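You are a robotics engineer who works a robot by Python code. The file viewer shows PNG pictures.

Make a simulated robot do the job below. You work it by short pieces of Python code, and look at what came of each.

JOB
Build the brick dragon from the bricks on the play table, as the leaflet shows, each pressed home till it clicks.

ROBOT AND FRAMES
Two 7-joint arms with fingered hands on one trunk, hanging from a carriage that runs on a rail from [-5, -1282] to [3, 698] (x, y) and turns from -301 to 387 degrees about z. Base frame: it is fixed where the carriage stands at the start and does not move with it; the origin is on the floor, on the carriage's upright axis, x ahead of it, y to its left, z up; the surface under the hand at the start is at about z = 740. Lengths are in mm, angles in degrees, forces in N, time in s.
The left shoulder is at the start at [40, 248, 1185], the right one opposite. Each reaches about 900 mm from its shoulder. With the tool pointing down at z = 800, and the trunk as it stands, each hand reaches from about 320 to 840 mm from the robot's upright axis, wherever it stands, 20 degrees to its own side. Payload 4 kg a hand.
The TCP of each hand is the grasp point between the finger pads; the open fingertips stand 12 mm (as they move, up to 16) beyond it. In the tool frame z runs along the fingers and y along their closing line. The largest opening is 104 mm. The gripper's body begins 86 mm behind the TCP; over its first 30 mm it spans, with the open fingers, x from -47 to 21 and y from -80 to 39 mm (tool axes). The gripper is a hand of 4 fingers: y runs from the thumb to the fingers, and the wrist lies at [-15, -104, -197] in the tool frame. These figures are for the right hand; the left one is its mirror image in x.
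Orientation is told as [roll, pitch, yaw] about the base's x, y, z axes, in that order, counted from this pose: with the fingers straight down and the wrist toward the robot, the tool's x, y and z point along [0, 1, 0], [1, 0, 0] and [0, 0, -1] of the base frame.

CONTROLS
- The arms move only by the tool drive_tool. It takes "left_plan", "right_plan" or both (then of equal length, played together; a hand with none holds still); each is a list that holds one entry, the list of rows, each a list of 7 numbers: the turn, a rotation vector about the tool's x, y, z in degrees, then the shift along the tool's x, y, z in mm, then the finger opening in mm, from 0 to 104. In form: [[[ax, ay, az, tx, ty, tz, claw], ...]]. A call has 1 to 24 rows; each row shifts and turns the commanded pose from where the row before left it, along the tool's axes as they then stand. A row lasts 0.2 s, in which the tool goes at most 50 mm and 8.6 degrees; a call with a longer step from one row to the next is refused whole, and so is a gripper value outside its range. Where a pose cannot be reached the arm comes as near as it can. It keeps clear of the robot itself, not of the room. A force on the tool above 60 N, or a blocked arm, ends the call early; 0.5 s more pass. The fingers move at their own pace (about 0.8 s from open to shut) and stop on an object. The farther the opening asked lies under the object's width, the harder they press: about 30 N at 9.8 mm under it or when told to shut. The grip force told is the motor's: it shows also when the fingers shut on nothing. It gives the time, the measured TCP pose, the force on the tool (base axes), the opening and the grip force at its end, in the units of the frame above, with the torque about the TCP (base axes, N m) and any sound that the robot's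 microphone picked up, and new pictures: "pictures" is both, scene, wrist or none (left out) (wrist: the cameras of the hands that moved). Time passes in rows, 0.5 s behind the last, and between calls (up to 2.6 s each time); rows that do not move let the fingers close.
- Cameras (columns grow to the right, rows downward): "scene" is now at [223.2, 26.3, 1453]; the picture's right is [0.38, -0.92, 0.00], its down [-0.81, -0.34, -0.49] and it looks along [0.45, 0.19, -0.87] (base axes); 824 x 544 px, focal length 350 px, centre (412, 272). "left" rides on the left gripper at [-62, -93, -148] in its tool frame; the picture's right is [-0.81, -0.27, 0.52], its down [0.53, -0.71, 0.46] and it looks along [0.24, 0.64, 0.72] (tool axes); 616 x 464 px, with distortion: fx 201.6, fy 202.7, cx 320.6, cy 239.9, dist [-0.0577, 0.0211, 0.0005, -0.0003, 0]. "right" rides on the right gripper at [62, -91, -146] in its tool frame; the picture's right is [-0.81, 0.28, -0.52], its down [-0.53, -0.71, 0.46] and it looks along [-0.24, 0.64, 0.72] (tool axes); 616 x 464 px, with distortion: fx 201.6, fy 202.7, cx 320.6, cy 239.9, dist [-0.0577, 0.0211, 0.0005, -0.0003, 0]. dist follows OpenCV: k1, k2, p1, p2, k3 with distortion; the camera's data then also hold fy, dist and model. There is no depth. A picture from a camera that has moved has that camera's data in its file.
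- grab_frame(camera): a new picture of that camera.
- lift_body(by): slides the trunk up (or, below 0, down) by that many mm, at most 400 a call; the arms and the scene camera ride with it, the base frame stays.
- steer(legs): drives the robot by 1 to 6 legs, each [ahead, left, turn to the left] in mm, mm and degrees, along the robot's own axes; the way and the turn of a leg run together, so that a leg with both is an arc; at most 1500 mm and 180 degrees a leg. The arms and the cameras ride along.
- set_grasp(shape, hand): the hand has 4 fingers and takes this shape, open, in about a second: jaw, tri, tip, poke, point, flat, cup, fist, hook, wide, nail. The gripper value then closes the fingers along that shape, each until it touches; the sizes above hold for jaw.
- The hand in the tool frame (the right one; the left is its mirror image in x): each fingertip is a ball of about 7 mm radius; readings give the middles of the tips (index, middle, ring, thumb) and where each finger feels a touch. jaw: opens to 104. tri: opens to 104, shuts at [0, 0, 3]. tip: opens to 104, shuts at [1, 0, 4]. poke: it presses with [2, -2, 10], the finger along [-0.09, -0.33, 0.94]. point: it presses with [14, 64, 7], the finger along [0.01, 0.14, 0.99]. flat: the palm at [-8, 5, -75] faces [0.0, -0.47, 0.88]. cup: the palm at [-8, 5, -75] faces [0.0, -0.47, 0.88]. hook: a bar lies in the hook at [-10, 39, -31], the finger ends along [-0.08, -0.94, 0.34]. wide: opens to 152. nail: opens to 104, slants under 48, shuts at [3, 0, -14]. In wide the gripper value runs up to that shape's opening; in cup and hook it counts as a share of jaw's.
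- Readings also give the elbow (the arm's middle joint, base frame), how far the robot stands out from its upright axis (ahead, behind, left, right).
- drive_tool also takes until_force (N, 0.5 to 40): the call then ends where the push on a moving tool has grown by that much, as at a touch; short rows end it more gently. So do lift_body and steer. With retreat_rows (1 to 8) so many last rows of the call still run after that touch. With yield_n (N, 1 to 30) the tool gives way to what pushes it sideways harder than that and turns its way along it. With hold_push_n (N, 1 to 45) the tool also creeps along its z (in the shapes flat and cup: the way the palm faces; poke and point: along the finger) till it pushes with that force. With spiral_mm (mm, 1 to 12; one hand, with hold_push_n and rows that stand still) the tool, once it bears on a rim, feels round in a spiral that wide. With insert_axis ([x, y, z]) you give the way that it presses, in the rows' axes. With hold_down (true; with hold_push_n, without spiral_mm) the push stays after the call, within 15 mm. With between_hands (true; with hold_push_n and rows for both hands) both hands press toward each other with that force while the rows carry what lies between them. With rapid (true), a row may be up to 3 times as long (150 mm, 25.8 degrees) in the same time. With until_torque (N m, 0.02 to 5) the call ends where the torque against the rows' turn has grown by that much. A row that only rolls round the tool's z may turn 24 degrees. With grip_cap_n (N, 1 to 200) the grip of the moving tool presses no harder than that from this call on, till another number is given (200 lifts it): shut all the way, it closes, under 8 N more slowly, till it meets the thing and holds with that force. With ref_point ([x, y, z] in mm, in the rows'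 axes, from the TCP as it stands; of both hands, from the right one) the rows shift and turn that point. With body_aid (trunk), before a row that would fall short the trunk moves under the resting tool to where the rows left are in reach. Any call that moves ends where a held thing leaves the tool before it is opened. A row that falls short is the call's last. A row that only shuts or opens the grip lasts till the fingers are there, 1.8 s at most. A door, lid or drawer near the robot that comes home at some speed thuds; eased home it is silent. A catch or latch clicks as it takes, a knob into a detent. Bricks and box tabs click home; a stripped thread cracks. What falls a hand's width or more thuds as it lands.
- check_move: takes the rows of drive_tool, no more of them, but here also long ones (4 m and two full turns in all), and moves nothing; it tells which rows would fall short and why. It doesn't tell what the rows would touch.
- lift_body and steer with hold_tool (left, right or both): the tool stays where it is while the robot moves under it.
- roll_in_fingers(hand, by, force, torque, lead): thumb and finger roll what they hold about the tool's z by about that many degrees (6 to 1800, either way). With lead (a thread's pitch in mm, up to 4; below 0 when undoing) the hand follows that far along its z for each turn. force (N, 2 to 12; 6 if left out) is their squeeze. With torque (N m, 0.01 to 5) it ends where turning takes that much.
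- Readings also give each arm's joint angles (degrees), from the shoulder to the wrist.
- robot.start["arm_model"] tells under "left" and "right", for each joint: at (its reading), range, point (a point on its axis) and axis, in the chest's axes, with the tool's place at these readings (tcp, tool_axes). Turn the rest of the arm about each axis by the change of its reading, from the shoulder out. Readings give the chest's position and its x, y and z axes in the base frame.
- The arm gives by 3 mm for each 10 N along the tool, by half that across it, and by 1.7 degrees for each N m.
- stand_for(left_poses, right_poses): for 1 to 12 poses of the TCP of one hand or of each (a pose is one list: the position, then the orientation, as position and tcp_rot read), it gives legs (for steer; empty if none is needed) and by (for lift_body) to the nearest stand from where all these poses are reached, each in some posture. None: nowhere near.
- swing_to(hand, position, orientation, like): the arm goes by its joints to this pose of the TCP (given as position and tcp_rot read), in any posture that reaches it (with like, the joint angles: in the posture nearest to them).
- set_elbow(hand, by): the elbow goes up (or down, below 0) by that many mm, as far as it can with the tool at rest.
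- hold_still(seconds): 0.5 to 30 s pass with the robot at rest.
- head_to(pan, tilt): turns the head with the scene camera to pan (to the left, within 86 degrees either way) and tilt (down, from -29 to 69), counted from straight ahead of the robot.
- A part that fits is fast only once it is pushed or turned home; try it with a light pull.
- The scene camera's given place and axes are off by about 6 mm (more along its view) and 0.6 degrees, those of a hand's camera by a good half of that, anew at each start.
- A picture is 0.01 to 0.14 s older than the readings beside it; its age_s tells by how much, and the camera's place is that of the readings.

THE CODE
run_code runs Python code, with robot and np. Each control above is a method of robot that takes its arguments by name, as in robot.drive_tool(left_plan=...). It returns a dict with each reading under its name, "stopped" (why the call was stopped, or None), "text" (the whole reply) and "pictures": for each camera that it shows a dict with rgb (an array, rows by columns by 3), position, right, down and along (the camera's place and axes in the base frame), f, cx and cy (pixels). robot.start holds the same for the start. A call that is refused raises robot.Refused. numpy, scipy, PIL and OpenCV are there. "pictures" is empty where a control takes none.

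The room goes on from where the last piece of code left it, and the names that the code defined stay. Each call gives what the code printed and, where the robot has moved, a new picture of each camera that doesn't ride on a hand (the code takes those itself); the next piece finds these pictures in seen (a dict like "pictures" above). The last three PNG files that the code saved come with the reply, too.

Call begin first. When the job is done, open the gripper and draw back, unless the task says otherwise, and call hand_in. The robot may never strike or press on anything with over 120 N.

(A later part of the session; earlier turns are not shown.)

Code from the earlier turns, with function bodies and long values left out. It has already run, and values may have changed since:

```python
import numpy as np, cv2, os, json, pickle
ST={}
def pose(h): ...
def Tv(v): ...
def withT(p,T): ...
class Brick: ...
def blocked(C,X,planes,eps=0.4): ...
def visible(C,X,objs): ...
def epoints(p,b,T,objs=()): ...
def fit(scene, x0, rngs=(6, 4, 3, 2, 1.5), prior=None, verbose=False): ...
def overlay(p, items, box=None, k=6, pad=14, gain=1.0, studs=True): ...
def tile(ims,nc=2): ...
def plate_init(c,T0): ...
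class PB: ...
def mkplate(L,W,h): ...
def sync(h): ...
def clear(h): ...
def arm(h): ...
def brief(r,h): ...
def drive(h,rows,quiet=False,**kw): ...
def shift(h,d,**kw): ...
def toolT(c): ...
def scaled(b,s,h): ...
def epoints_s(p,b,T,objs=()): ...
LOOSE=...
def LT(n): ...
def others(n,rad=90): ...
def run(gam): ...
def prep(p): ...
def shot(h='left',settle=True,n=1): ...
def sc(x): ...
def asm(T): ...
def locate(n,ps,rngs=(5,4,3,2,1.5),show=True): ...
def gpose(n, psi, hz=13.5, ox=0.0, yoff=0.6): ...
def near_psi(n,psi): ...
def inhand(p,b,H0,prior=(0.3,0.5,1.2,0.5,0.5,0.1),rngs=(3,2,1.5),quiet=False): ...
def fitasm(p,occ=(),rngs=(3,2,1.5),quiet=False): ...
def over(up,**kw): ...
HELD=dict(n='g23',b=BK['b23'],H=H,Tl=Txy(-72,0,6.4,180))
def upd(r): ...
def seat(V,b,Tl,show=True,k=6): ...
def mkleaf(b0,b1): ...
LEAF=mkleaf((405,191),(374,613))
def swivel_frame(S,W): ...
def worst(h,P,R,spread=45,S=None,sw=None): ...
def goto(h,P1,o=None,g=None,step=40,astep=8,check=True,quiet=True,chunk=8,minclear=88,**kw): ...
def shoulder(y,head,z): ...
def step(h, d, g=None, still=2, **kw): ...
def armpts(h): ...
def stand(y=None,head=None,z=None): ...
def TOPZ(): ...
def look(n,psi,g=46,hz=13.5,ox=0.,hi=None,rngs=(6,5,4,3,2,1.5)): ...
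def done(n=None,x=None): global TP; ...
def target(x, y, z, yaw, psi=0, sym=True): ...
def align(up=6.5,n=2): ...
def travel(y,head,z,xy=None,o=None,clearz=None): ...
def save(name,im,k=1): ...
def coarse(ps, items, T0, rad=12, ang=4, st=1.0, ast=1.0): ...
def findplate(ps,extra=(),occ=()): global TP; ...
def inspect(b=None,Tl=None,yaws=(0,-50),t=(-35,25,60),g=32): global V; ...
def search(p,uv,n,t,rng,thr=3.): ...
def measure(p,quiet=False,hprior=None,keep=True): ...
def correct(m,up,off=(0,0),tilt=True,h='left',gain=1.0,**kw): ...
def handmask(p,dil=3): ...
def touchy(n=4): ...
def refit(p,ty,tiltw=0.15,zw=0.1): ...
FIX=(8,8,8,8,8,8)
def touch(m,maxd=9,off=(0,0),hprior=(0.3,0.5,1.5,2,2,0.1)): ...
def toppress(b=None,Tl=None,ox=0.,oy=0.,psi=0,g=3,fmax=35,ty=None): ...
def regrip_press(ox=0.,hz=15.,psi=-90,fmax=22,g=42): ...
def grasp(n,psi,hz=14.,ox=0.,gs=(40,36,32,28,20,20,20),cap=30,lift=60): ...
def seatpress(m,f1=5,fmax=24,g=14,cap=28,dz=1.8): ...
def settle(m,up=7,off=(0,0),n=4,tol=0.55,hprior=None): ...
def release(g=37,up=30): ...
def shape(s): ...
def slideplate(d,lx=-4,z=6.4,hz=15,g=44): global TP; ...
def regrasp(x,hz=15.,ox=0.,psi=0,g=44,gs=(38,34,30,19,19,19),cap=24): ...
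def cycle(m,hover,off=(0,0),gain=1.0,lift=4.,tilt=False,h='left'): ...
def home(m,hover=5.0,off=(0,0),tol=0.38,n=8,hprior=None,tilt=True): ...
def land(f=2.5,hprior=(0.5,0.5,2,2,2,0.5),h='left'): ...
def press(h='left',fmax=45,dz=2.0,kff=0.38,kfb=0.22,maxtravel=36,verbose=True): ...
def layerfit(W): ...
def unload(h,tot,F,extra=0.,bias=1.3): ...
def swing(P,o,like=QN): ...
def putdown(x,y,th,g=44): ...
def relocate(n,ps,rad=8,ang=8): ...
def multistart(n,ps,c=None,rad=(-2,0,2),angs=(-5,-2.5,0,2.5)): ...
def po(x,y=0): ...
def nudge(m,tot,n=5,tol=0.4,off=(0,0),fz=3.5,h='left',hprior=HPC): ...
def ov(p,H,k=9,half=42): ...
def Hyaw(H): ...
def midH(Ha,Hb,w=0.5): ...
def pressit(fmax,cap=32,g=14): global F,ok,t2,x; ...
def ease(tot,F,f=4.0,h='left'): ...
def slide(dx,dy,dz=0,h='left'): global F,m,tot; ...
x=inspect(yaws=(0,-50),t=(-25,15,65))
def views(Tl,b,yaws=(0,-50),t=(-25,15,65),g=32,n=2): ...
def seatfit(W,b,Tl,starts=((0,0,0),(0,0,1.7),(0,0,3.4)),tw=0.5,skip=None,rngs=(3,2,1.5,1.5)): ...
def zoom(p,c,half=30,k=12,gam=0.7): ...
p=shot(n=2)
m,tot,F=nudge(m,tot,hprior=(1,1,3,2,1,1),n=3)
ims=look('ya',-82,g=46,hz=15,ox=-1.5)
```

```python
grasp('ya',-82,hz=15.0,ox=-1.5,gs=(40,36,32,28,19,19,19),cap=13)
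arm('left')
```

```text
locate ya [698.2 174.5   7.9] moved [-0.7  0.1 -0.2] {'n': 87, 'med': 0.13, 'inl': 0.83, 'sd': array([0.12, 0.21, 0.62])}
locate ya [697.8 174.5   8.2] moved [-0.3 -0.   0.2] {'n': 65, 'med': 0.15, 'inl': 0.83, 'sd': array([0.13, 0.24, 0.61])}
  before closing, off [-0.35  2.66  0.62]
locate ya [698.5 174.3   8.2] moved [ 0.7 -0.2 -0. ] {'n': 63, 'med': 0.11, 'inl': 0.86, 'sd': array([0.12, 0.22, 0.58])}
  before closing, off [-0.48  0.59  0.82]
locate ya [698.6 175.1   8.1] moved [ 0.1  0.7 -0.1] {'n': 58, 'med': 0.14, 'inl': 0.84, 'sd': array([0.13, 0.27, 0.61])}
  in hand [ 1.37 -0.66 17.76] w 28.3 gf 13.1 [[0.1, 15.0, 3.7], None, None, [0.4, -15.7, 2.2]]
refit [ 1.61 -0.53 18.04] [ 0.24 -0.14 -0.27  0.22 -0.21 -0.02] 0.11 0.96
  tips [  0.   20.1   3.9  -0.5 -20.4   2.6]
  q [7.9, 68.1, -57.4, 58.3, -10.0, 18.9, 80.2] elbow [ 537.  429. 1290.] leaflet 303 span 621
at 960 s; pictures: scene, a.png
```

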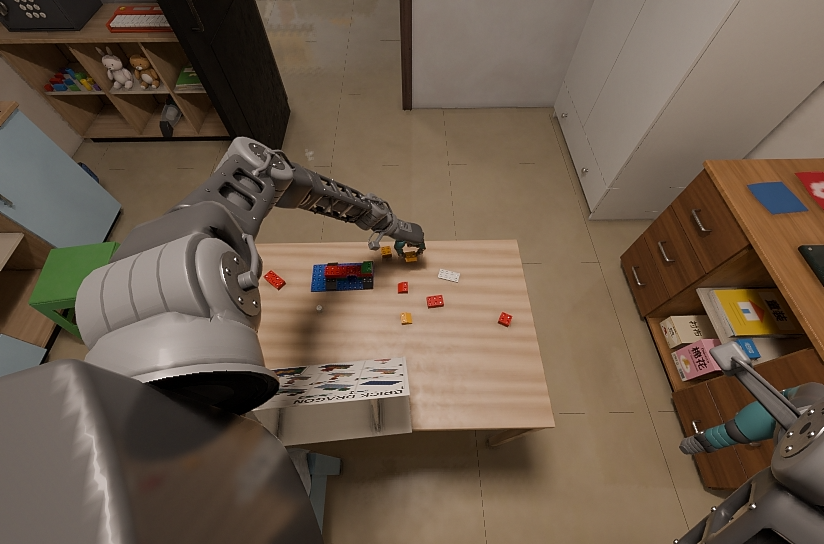

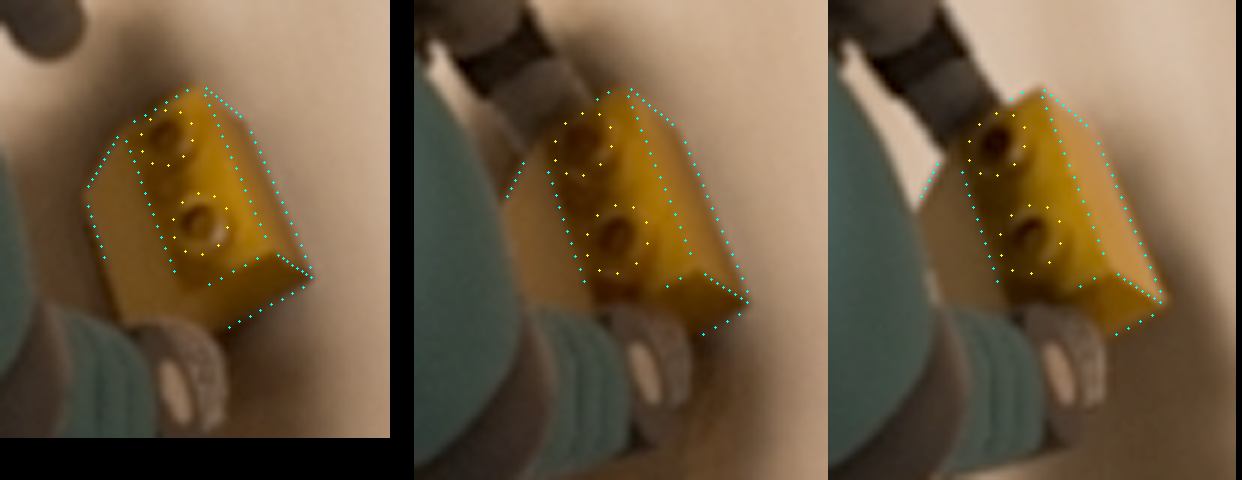

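```python
travel(490,-70,1450,xy=(650,200),o=[0,0,0])
arm('left')
target(-16,0,44.8,0,psi=2,sym=False)
over(45); arm('left')
p=shot(n=2)
findplate([p],occ=[(HELD['b'],p['T']@HELD['H'])])
m=measure(p)
save('a.png',m['im'])
print(np.round(HELD['H'],2),np.round(m['H'],2))
```

```text
stand [0.5, 494.1, -71.9] 1448.6 leaflet 299
  q [-29.9, 65.4, -8.9, 101.6, 14.1, -64.0, 109.6] elbow [ 515.  664. 1313.] leaflet 310 span 475
hand at seat [-0.08 -0.19  1.55]
  q [-20.9, 55.4, -15.4, 87.9, 7.0, -58.5, 107.4] elbow [ 487.  653. 1260.] leaflet 290 span 530
plate moved [ 0.55 -0.49  0.07] now [665.48 388.13  91.6 ] 0.3 0.72
in hand change [-0.08 -0.41 -0.08  0.08  0.29  0.14] 67 0.09 0.96
plate [-0.02 -0.02 -0.27  0.09  0.05 -0.01] 630 0.29 0.73 [0.09 0.1  0.24 0.09 0.09 0.07]
brick from its seat (own axes) [-0.03  1.83 45.49 -0.25  0.27  0.27] tips x [ 0.  -0.5]
[[ 1.    0.   -0.    1.61]
 [ 0.   -1.    0.   -0.53]
 [-0.   -0.   -1.   18.04]
 [ 0.    0.    0.    1.  ]] [[ 1.   -0.    0.    1.53]
 [-0.   -1.    0.   -0.12]
 [ 0.   -0.   -1.   18.11]
 [ 0.    0.    0.    1.  ]]
at 969 s; pictures: scene, a.png
```

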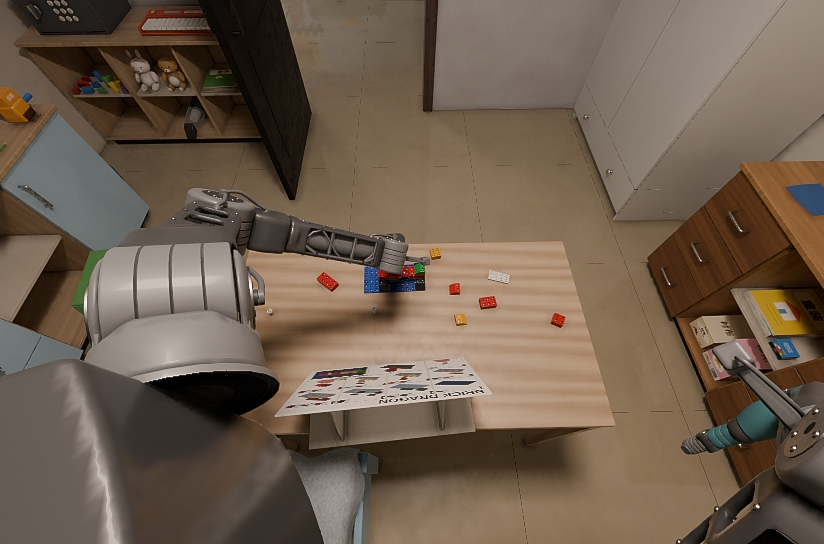

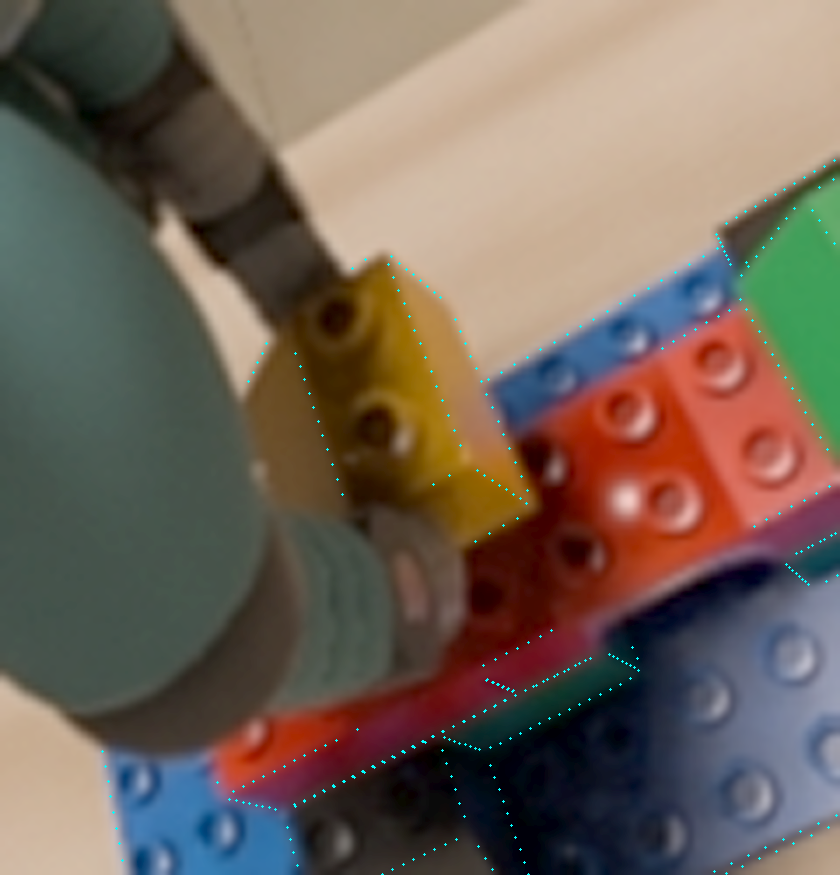

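```python
def descend(off1=(0,0),off=(0,0),ups=(22,9),hp=(1,1,3,2,1,1),nn=3,hover=5.5):
    global m,tot,F
    m=measure(m['p'],hprior=FIX,quiet=True)
    correct(m,ups[0],off=off1); m=measure(shot(),hprior=FIX,quiet=True)
    correct(m,ups[1],off=off1,step=6); m=measure(shot(),hprior=FIX,quiet=True)
    m=home(m,hover=hover,off=off,n=6,tol=0.45)
    m,tot,F=land(hprior=hp)
    m,tot,F=nudge(m,tot,hprior=hp,n=nn,off=off)
    print(F)
HELD['H']=midH(HELD['H'],m['H'])
descend()
```

```text
brick from its seat (own axes) [-0.    2.01 45.54 -0.29  0.13  0.21] tips x [ 0.  -0.5]
brick from its seat (own axes) [ 0.18 -1.77 22.79  0.22  0.07  0.16] tips x [ 0.  -0.5]
brick from its seat (own axes) [-0.73  0.14  9.39 -0.1   0.11 -0.35] tips x [ 0.  -0.5]
brick from its seat (own axes) [-0.18 -1.5   4.49  0.09 -0.16 -0.31] tips x [ 0.  -0.5]
brick from its seat (own axes) [ 0.87  0.61  5.81  0.06 -0.15 -0.34] tips x [ 0.  -0.5]
brick from its seat (own axes) [ 0.01  0.79  5.13  0.11 -0.15 -0.35] tips x [0.1 0.3]
brick from its seat (own axes) [ 0.02 -0.46  5.66  0.09 -0.17 -0.32] tips x [0.1 0.3]
brick from its seat (own axes) [-0.83  0.35  5.11  0.07 -0.16 -0.31] tips x [0.1 0.3]
brick from its seat (own axes) [-0.72 -0.58  5.91  0.07 -0.12 -0.32] tips x [0.1 0.3]
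  landed after -2.4000000000000004 [-0.6  0.6  2.7]
in hand change [-0.69  0.17 -0.04 -0.03 -0.51  0.2 ] 66 0.25 0.76
plate [ 0.04  1.05 -0.5   0.08  0.04 -0.01] 565 0.24 0.7 [0.08 0.09 0.18 0.09 0.08 0.07]
brick from its seat (own axes) [-0.44 -0.74  4.04  0.04 -0.66 -0.14] tips x [-1.1 -0.9]
brick from its seat (own axes) [-0.71 -0.63  4.04 -0.02 -0.73  0.05] tips x [-1.1 -0.9]
    F [-0.1  0.5  2.6] plate [ 0.05  1.05 -0.08]
brick from its seat (own axes) [-0.59 -0.78  3.84 -0.04 -0.53 -0.04] tips x [-1.1 -0.9]
    F [0.2 1.2 3.8] plate [ 0.    1.05 -0.05]
brick from its seat (own axes) [ 0.3  -0.31  3.34  0.05 -0.72  0.36] tips x [-1.1 -0.9]
    F [0.6 0.3 1.8] plate [-0.78  0.58 -0.37]
[0.63 0.33 1.82]
at 989 s; pictures: scene, b.png
```

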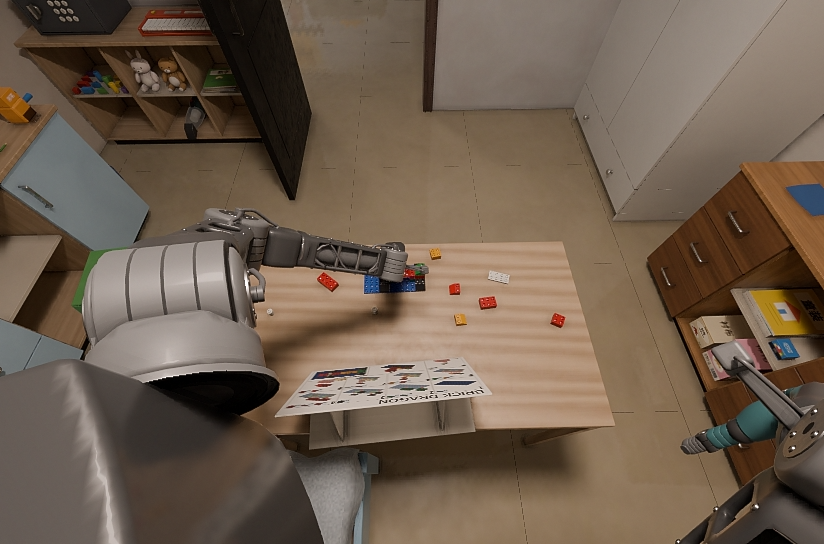

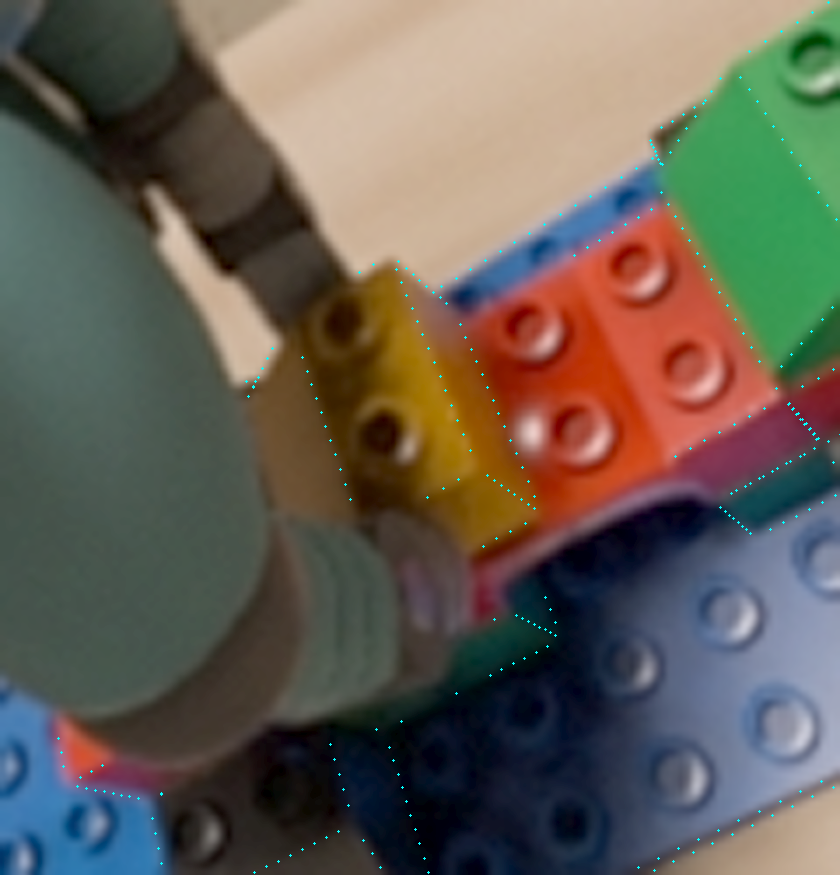

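```python
slide(0,0.3,-0.8)
pressit(22,cap=28)
```

```text
brick from its seat (own axes) [ 0.31 -0.36  3.07  0.02 -0.31  0.29] tips x [-1.1 -0.9]
    F own [-0.5  0.1  1.8] z 805.3 plate [-0.8   0.63 -0.33]
  ** SOUND 994.2 heard: click
  press 6/-0.4(-0,-1) 8/-0.7(-0,-1) 10/-2.3(-1,-2) 9/-4.2(1,-1)
  CLICK cmd [-3.1  0.4 -8. ] P [664.0, 370.3, 800.9] M [0.0, -0.01, 0.01] touch [[0.2, 15.6, 3.9], None, None, [0.8, -14.7, 2.1]]
  unload 7(-0,-1) 1(-0,-0) moved [-0.1 -0.1  0.8]
  open: F [0.1, -0.3, -0.4] None
plate moved [0.16 0.81 0.15] now [664.66 388.26  91.75] 0.29 0.77
seat [-0.35  0.05  0.13  0.33  0.75 -0.3 ] sd [0.18 0.26 0.44 0.63 0.68 0.41] plate [-0.04 -0.08 -0.01] 0.23 0.77
at 1003 s; pictures: scene, a.png
```

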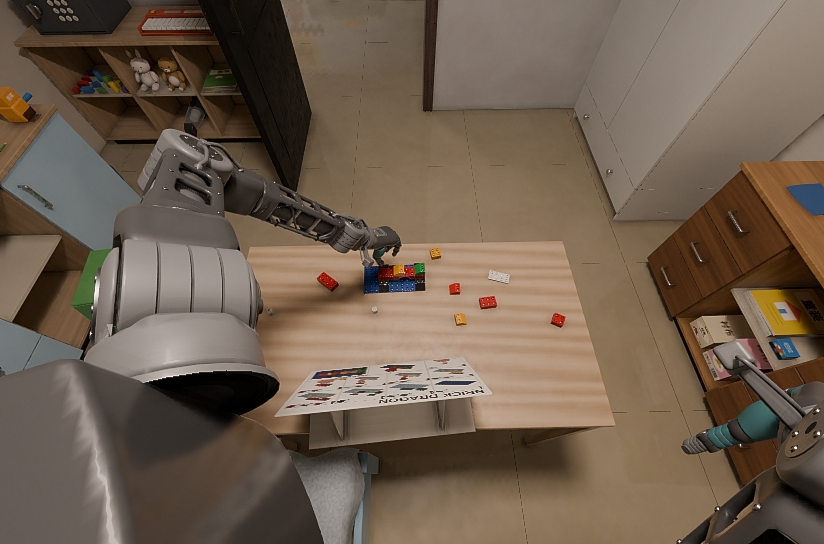

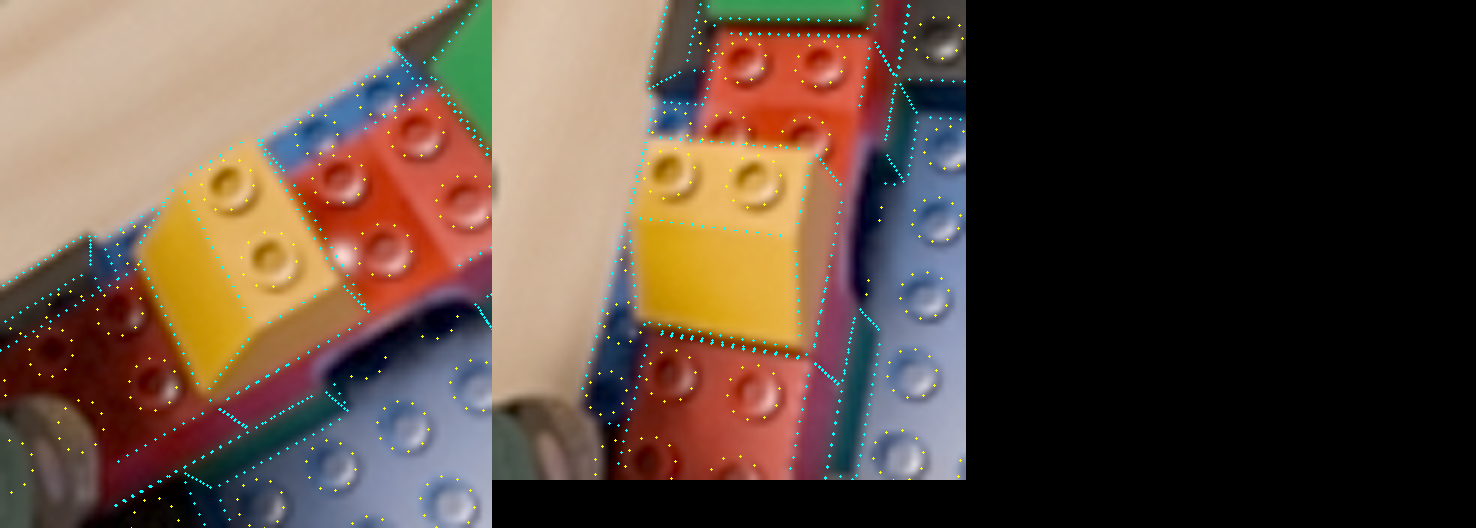

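```python
done(x=x)
travel(170,-70,1515,xy=(610,480),o=[0,0,7]); arm('left')
ims=look('yb',7,g=46,hz=15,ox=-1.5)
save('b.png',tile(ims)); print(LOOSE['yb'],pose('left'))
```

```text
placed 11 plate [664.75 388.22  91.74]
stand [2.9, 162.5, -72.6] 1513.8 leaflet 287
  q [-58.9, 65.3, 4.0, 109.3, 5.8, -61.3, 127.5] elbow [ 499.  383. 1418.] leaflet 288 span 442
  q [-47.7, 18.2, 7.8, 91.5, -27.0, -45.6, 107.5] elbow [ 287.  429. 1284.] leaflet 137 span 516
locate yb [517.7 190.9 -82.8] moved [-0.8  1.3  0.4] {'n': 108, 'med': 0.17, 'inl': 0.8, 'sd': array([0.13, 0.13, 0.59])}
['slope', np.float64(517.7398641173634), np.float64(190.9482533304002), np.float64(-82.754053618324)] (array([511.3, 223.6, 826.8]), array([[-0.12,  0.99, -0.  ],
       [ 0.99,  0.12, -0.  ],
       [ 0.  , -0.  , -1.  ]]))
at 1013 s; pictures: scene, b.png
```

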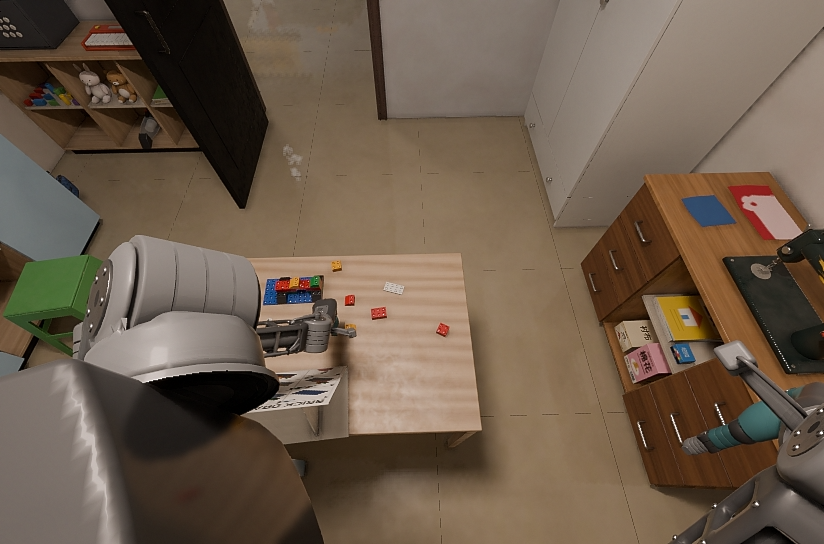

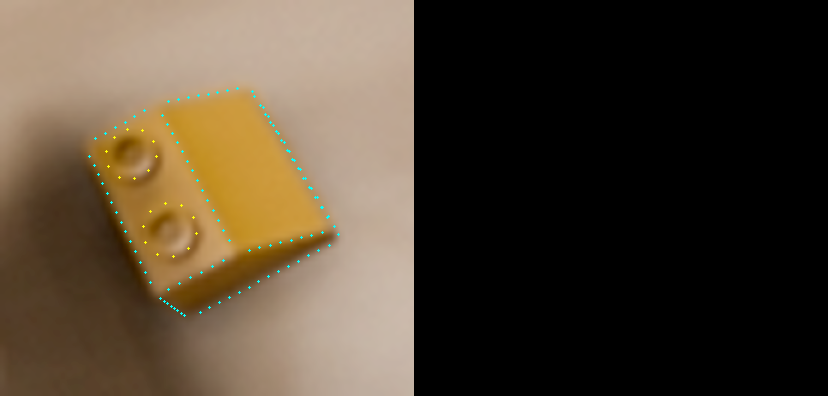

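```python
P,R=gpose('yb',near_psi('yb',7),15,-1.5,yoff=-0.8)
goto('left',P+[0,0,40],R); arm('left')
goto('left',P+[0,0,26],R); arm('left')
print(np.round(LEAF if not callable(LEAF) else 0)[:0] if False else '', type(LEAF))
```

```text
q [-39.5, 17.3, 6.0, 83.3, -28.4, -45.0, 106.9] elbow [ 292.  395. 1256.] leaflet 127 span 546
  q [-37.6, 16.6, 5.7, 79.7, -30.3, -43.2, 108.1] elbow [ 290.  387. 1249.] leaflet 120 span 559
 <class 'numpy.ndarray'>
at 1014 s; pictures: scene
```

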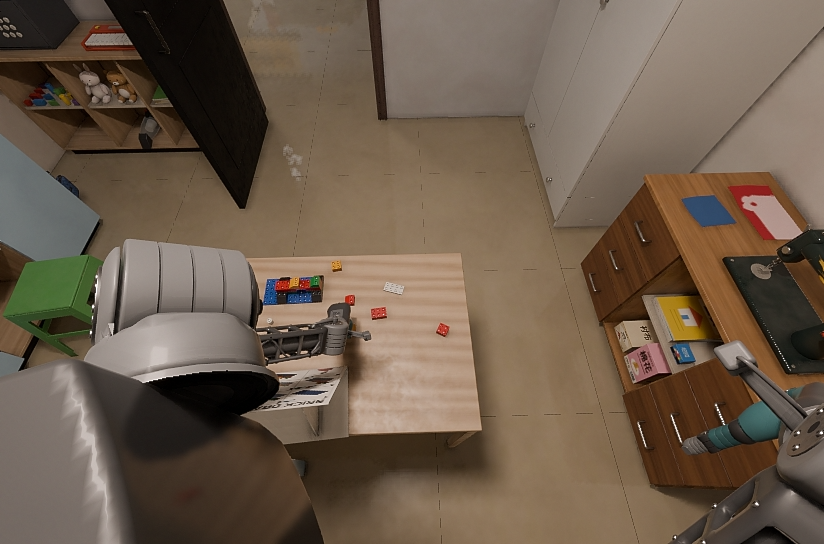

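```python
grasp('yb',7,hz=15.0,ox=-1.5,gs=(40,36,32,28,19,19,19),cap=13)
arm('left')
```

```text
locate yb [517.4 189.6 -82.6] moved [-0.3 -1.4  0.2] {'n': 72, 'med': 0.17, 'inl': 0.86, 'sd': array([0.18, 0.16, 0.71])}
locate yb [518.6 191.3 -81.9] moved [1.2 1.7 0.7] {'n': 60, 'med': 0.18, 'inl': 0.73, 'sd': array([0.18, 0.22, 0.88])}
  before closing, off [ 1.65 -0.21 -3.19]
locate yb [518.5 191.4 -81.8] moved [-0.1  0.1  0.1] {'n': 61, 'med': 0.18, 'inl': 0.7, 'sd': array([0.22, 0.22, 1.03])}
  before closing, off [ 0.44 -0.18 -0.94]
locate yb [516.8 190.6 -82.7] moved [-1.7 -0.8 -0.9] {'n': 51, 'med': 0.18, 'inl': 0.78, 'sd': array([0.23, 0.2 , 0.96])}
  in hand [-2.28 -0.46 19.6 ] w 28.2 gf 13.5 [[-0.8, 16.2, 3.8], None, None, [-0.5, -15.6, 2.7]]
refit [-2.17 -0.15 20.07] [-0.11  0.31 -0.47 -0.28  0.74 -0.19] 0.07 0.97
  tips [ -0.9  19.7   3.4  -0.3 -20.4   3.9]
  q [-43.0, 18.1, 6.7, 89.5, -26.3, -47.7, 105.5] elbow [ 291.  411. 1269.] leaflet 137 span 524
at 1024 s; pictures: scene, a.png
```

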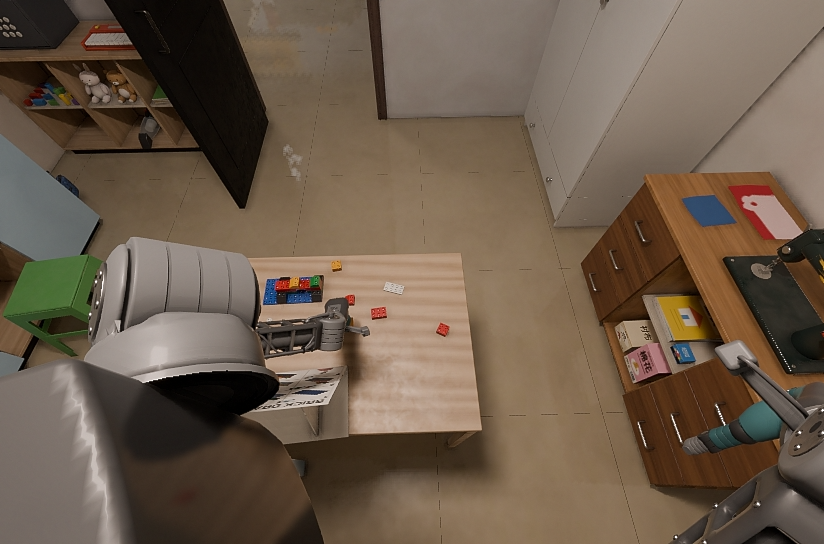

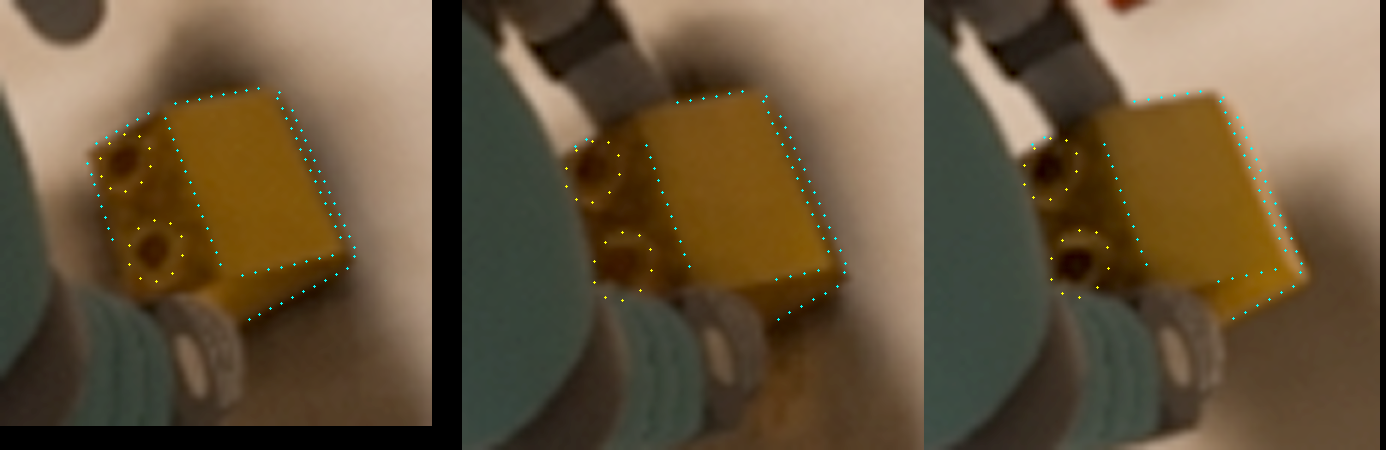

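```python
goto('left',[590,190,870])
travel(470,-70,1450,xy=(630,120),o=[0,0,2])
arm('left')
target(-48,0,44.8,180,psi=2,sym=False)
over(45); arm('left')
p=shot(n=2)
findplate([p],occ=[(HELD['b'],p['T']@HELD['H'])])
m=measure(p)
save('a.png',m['im'])
print(np.round(HELD['H'],2),np.round(m['H'],2))
```

```text
stand [3.5, 468.6, -70.1] 1449.7 leaflet 282
  q [-45.8, 36.2, 16.9, 105.8, -0.3, -60.2, 89.6] elbow [ 380.  740. 1250.] leaflet 284 span 457
hand at seat [-0.75 -0.17  1.66]
  q [-19.0, 35.9, 2.6, 85.7, -2.4, -59.0, 85.2] elbow [ 409.  637. 1192.] leaflet 267 span 538
plate moved [-0.81  0.74 -0.16] now [664.03 387.39  91.58] 0.33 0.71
in hand change [-0.24  0.1  -0.08 -0.08  0.47 -0.12] 59 0.11 0.95
plate [-0.15  0.21  0.45  0.15  0.06 -0.03] 861 0.29 0.72 [0.08 0.09 0.21 0.09 0.08 0.06]
brick from its seat (own axes) [ 2.45  1.46 42.79 -0.06  0.51  0.13] tips x [-0.9 -0.3]
[[-1.    0.   -0.01 -2.17]
 [ 0.    1.    0.   -0.15]
 [ 0.01  0.   -1.   20.07]
 [ 0.    0.    0.    1.  ]] [[-1.   -0.   -0.02 -1.93]
 [-0.    1.    0.   -0.05]
 [ 0.02  0.   -1.   20.15]
 [ 0.    0.    0.    1.  ]]
at 1034 s; pictures: scene, a.png
```

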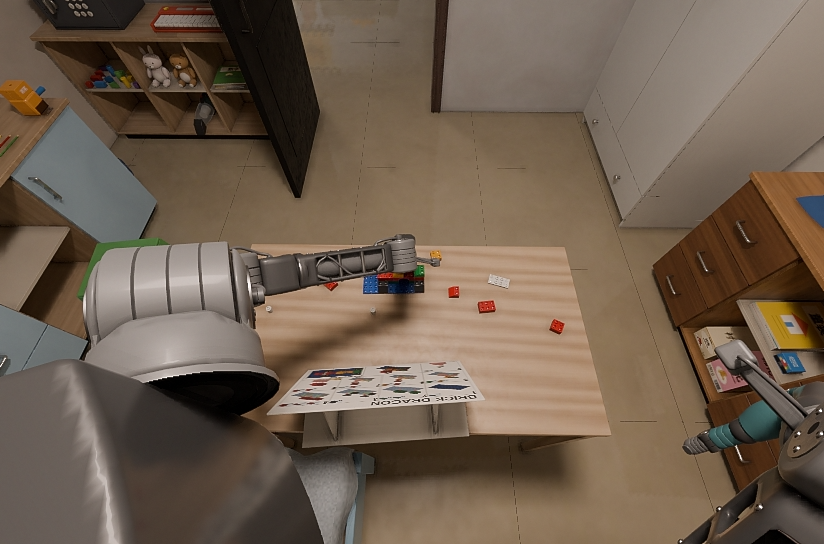

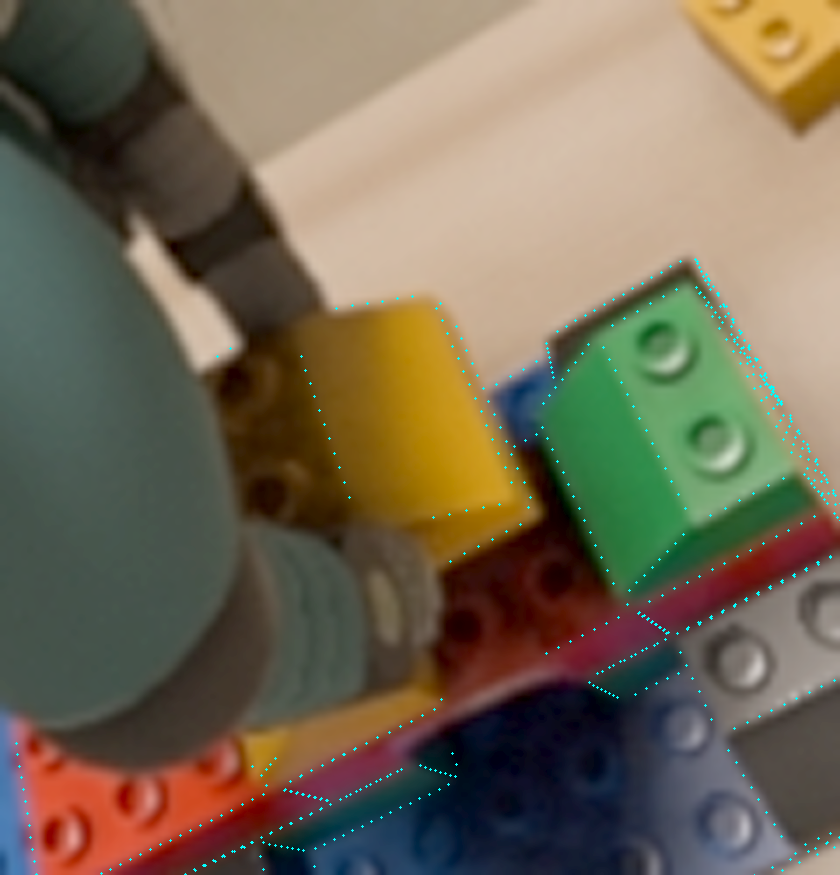

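```python
HELD['H']=midH(HELD['H'],m['H'])
descend(off1=po(-2,0),off=po(-0.2,0),ups=(28,10))
```

```text
brick from its seat (own axes) [ 2.56  1.41 42.83 -0.02  0.28  0.19] tips x [-0.9 -0.3]
brick from its seat (own axes) [ 1.05 -0.23 28.01 -0.06  0.25  0.16] tips x [-0.9 -0.3]
brick from its seat (own axes) [ 1.57 -3.38 11.65 -0.02 -0.17 -0.34] tips x [-0.9 -0.3]
brick from its seat (own axes) [ 1.96 -1.14  7.46 -0.01 -0.27 -0.35] tips x [-0.9 -0.3]
brick from its seat (own axes) [-0.24 -0.81  7.21  0.04 -0.35 -0.42] tips x [-0.9 -0.3]
brick from its seat (own axes) [-0.17  0.88  5.06  0.   -0.32 -0.33] tips x [-0.9 -0.3]
brick from its seat (own axes) [ 0.58  1.01  5.64  0.03 -0.29 -0.34] tips x [-0.9 -0.3]
brick from its seat (own axes) [ 0.55 -1.11  6.13  0.01 -0.29 -0.34] tips x [-0.9 -0.3]
brick from its seat (own axes) [-0.47  1.04  5.48  0.03 -0.34 -0.39] tips x [-0.9 -0.3]
  landed after -4.0 [-0.6  0.5  2.8]
in hand change [-0.4   0.14 -0.02 -0.02  0.18  0.26] 48 0.25 0.94
plate [-0.58 -0.46  0.37  0.13  0.03 -0.13] 789 0.33 0.65 [0.07 0.09 0.17 0.09 0.07 0.06]
brick from its seat (own axes) [-0.49  1.07  2.02 -0.02 -0.09 -0.04] tips x [-0.9 -0.3]
brick from its seat (own axes) [-0.33  1.02  1.73  0.04 -0.02  0.04] tips x [-0.9 -0.3]
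    F [0.4 0.8 2.6] plate [-1.2  -0.78 -0.12]
brick from its seat (own axes) [-0.4   1.09  1.6   0.11 -0.1   0.07] tips x [-0.9 -0.3]
    F [0.2 1.1 4.3] plate [-1.25 -0.77 -0.2 ]
brick from its seat (own axes) [-0.48  0.9   1.67  0.09  0.03  0.57] tips x [-0.9 -0.3]
    F [0.6 0.2 2.4] plate [-1.48  1.16 -0.82]
[0.55 0.23 2.35]
at 1055 s; pictures: scene, b.png
```

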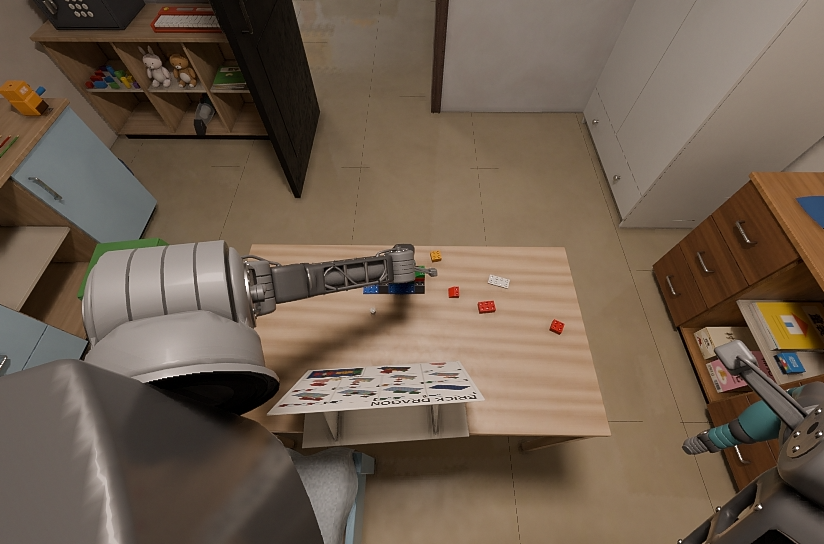

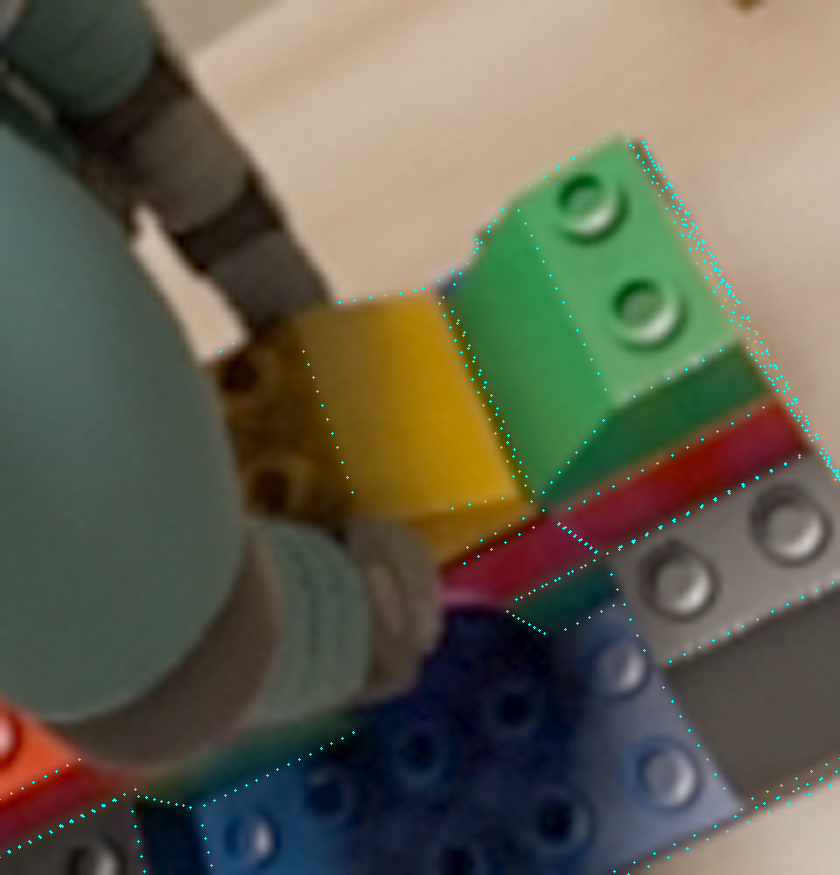

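```python
pressit(22,cap=28)
```

```text
** SOUND 1058.7 heard: click
  press 6/-0.3(0,1) 8/0.1(0,0) 9/-2.2(0,1) 11/-3.2(-0,-0)
  CLICK cmd [-2.6  1.6 -8. ] P [663.5, 340.0, 802.6] M [0.01, 0.01, 0.04] touch [[-0.7, 16.5, 3.2], None, None, [0.2, -16.4, 3.1]]
  unload 5(0,-2) 3(-1,-1) -1(-1,-0) moved [1.7 1.8 2.3]
  open: F [0.2, -0.3, 0.1] None
plate moved [-1.15 -2.6  -3.86] now [666.66 386.31  87.72] 0.4 0.67
seat [ 1.11  0.41 -1.73 -0.72 -0.64 -0.4 ] sd [0.52 0.57 0.68 1.   1.61 0.76] plate [0.1  0.33 0.11] 0.25 0.77
at 1068 s; pictures: scene, a.png
```

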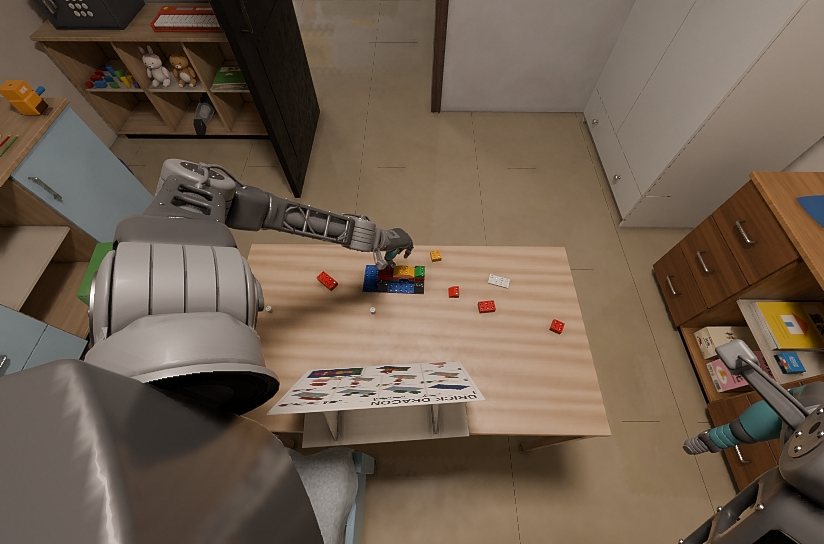

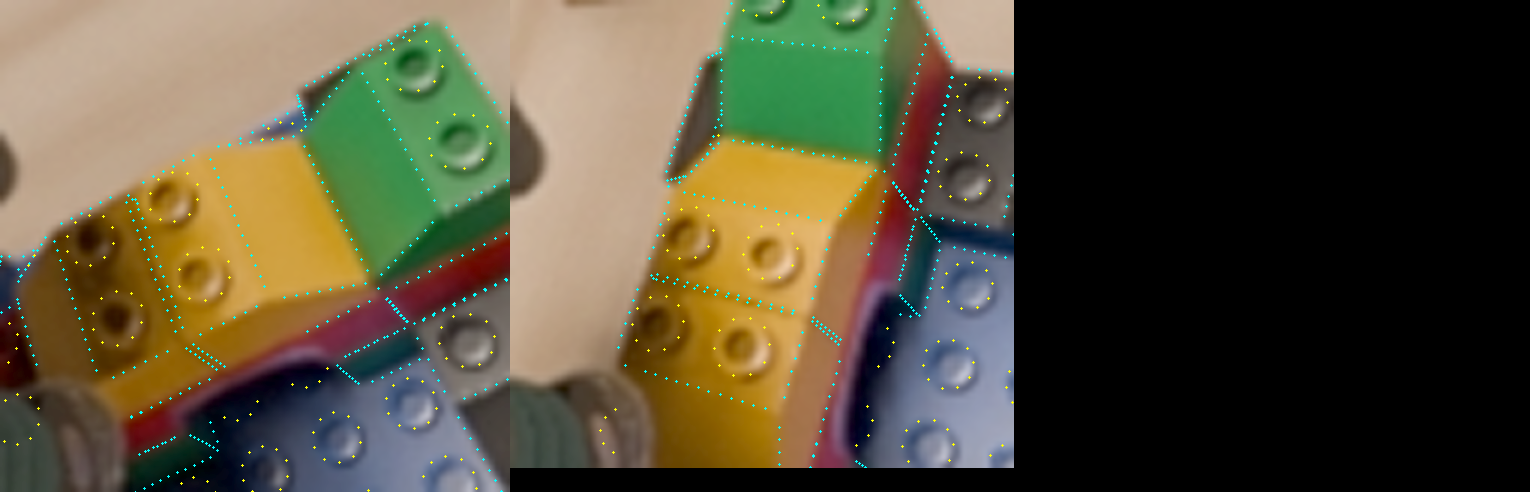

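```python
done(x=x)
travel(330,-70,1430,xy=(700,380),o=[0,0,11]); shape('tri'); arm('left')
LOOSE['y22'][3]+=90
ims=look('y22',11,g=46,hz=15)
save('b.png',tile(ims)); print(LOOSE['y22'],pose('left'))
grasp('y22',11,hz=15.5,ox=0,gs=(40,36,32,28,19,19,19),cap=22)
arm('left')
```

```text
placed 12 plate [666.34 386.42  87.83]
stand [1.6, 333.3, -69.9] 1429.8 leaflet 305
  q [-26.9, 45.8, 8.1, 94.2, 8.0, -68.7, 91.6] elbow [ 444.  532. 1217.] leaflet 305 span 506
  q [-21.6, 44.0, 5.4, 76.2, 7.0, -54.8, 88.9] elbow [ 442.  513. 1203.] leaflet 292 span 570
locate y22 [749.5 252.4 101.2] moved [-2.5  0.1  0.1] {'n': 105, 'med': 0.1, 'inl': 0.98, 'sd': array([0.12, 0.11, 0.49])}
['b22', np.float64(749.5248996041212), np.float64(252.41946651612966), np.float64(101.21379821715463)] (array([739.5, 285.3, 828.4]), array([[-0.2 ,  0.98, -0.  ],
       [ 0.98,  0.2 ,  0.01],
       [ 0.01,  0.  , -1.  ]]))
locate y22 [751.3 253.2 101.4] moved [1.7 0.7 0.1] {'n': 71, 'med': 0.35, 'inl': 0.68, 'sd': array([0.26, 0.17, 0.73])}
locate y22 [750.5 252.6 101.5] moved [-0.7 -0.6  0.1] {'n': 48, 'med': 0.19, 'inl': 0.83, 'sd': array([0.23, 0.16, 0.61])}
  before closing, off [-0.68  0.83 -0.57]
locate y22 [750.7 252.6 102. ] moved [0.2 0.1 0.5] {'n': 38, 'med': 0.29, 'inl': 0.76, 'sd': array([0.4 , 0.22, 0.77])}
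  in hand [ 0.95  0.21 19.81] w 25.3 gf 20.2 [[-8.3, 15.7, 4.3], [8.1, 16.1, 4.6], None, [0.2, -15.5, 2.3]]
refit [ 1.66  0.15 20.1 ] [ 0.71  0.05 -0.29 -0.01 -1.7  -1.12] 0.09 0.95
  tips [ -9.6  20.2   4.4   0.  -21.1   2.7]
  q [-13.0, 42.3, 1.7, 69.7, 5.5, -54.2, 87.3] elbow [ 446.  479. 1190.] leaflet 284 span 590
at 1087 s; pictures: scene, b.png, a.png
```

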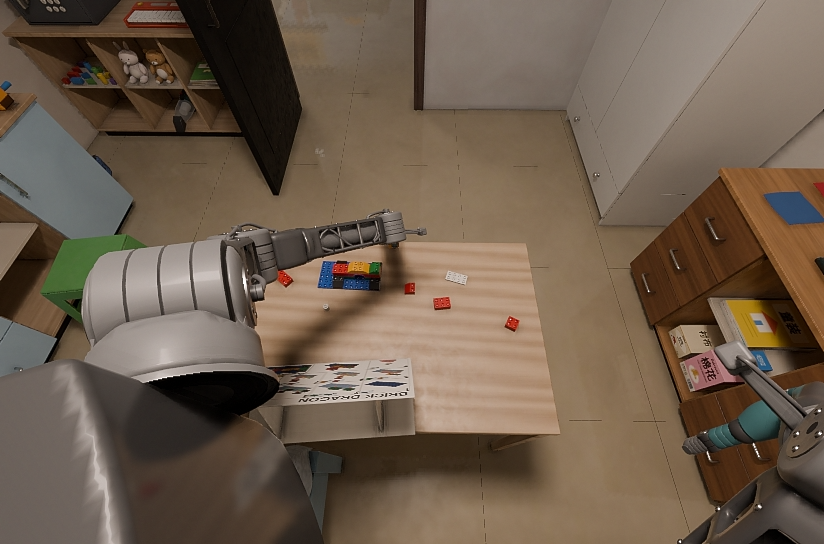

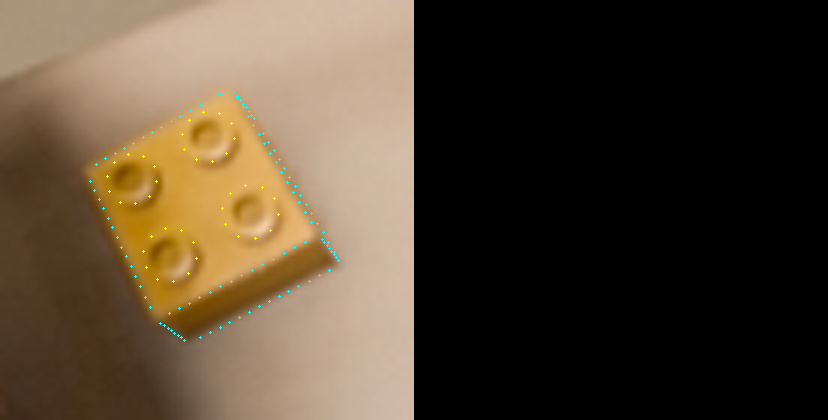

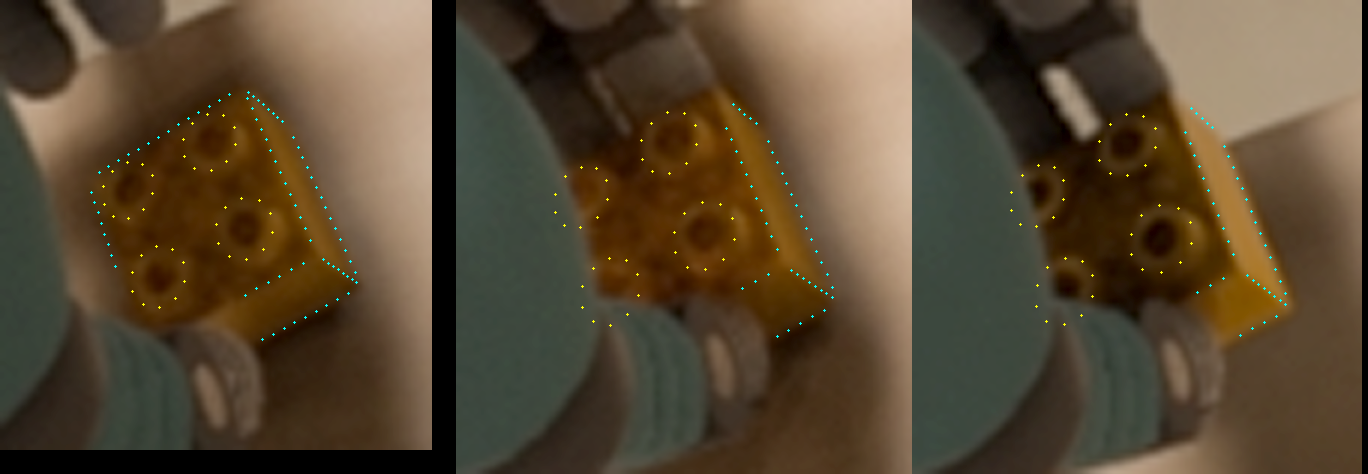

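```python
H1=HELD['H'].copy(); HELD['H']=H1@Tv([-0.4,0,0,0,1.7,0.6])
travel(520,-70,1450,xy=(690,240),o=[0,0,0])
arm('left')
target(32,0,44.8,0,psi=-2)
over(45); arm('left')
p=shot(n=3)
findplate([p],occ=[(HELD['b'],p['T']@HELD['H'])])
m=measure(p)
save('a.png',m['im'])
print(np.round(HELD['H'],3),np.round(m['H'],3),touchy(3),ST['left_touch'])
```

```text
stand [1.5, 516.1, -70.1] 1450.6 leaflet 326
  q [-32.0, 47.8, 9.2, 97.4, 8.8, -61.8, 86.6] elbow [ 448.  730. 1253.] leaflet 340 span 493
hand at seat [-0.08  0.06 -2.37]
  q [-26.6, 42.2, 2.0, 89.3, 1.4, -55.0, 87.6] elbow [ 427.  714. 1223.] leaflet 297 span 524
plate moved [-0.11  0.84  0.04] now [665.49 386.35  87.87] 0.28 0.74
in hand change [ 0.49  0.04 -0.    0.07 -0.14 -2.26] 44 0.12 0.89
plate [ 0.01  0.09  0.09  0.09  0.02 -0.01] 898 0.27 0.74 [0.07 0.09 0.19 0.08 0.08 0.06]
brick from its seat (own axes) [ 0.22  1.49 47.38 -0.12 -0.01 -2.22] tips x [-9.4  1.3]
[[ 1.   -0.   -0.    1.26]
 [-0.   -1.   -0.    0.15]
 [-0.    0.   -1.   20.11]
 [ 0.    0.    0.    1.  ]] [[ 1.    0.04 -0.    1.75]
 [ 0.04 -1.    0.    0.1 ]
 [-0.   -0.   -1.   20.11]
 [ 0.    0.    0.    1.  ]] 0.11666666666666654 [[-9.6, 15.9, 3.4], [9.4, 16.3, 3.7], None, [0.4, -15.4, 3.6]]
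at 1095 s; pictures: scene, a.png
```

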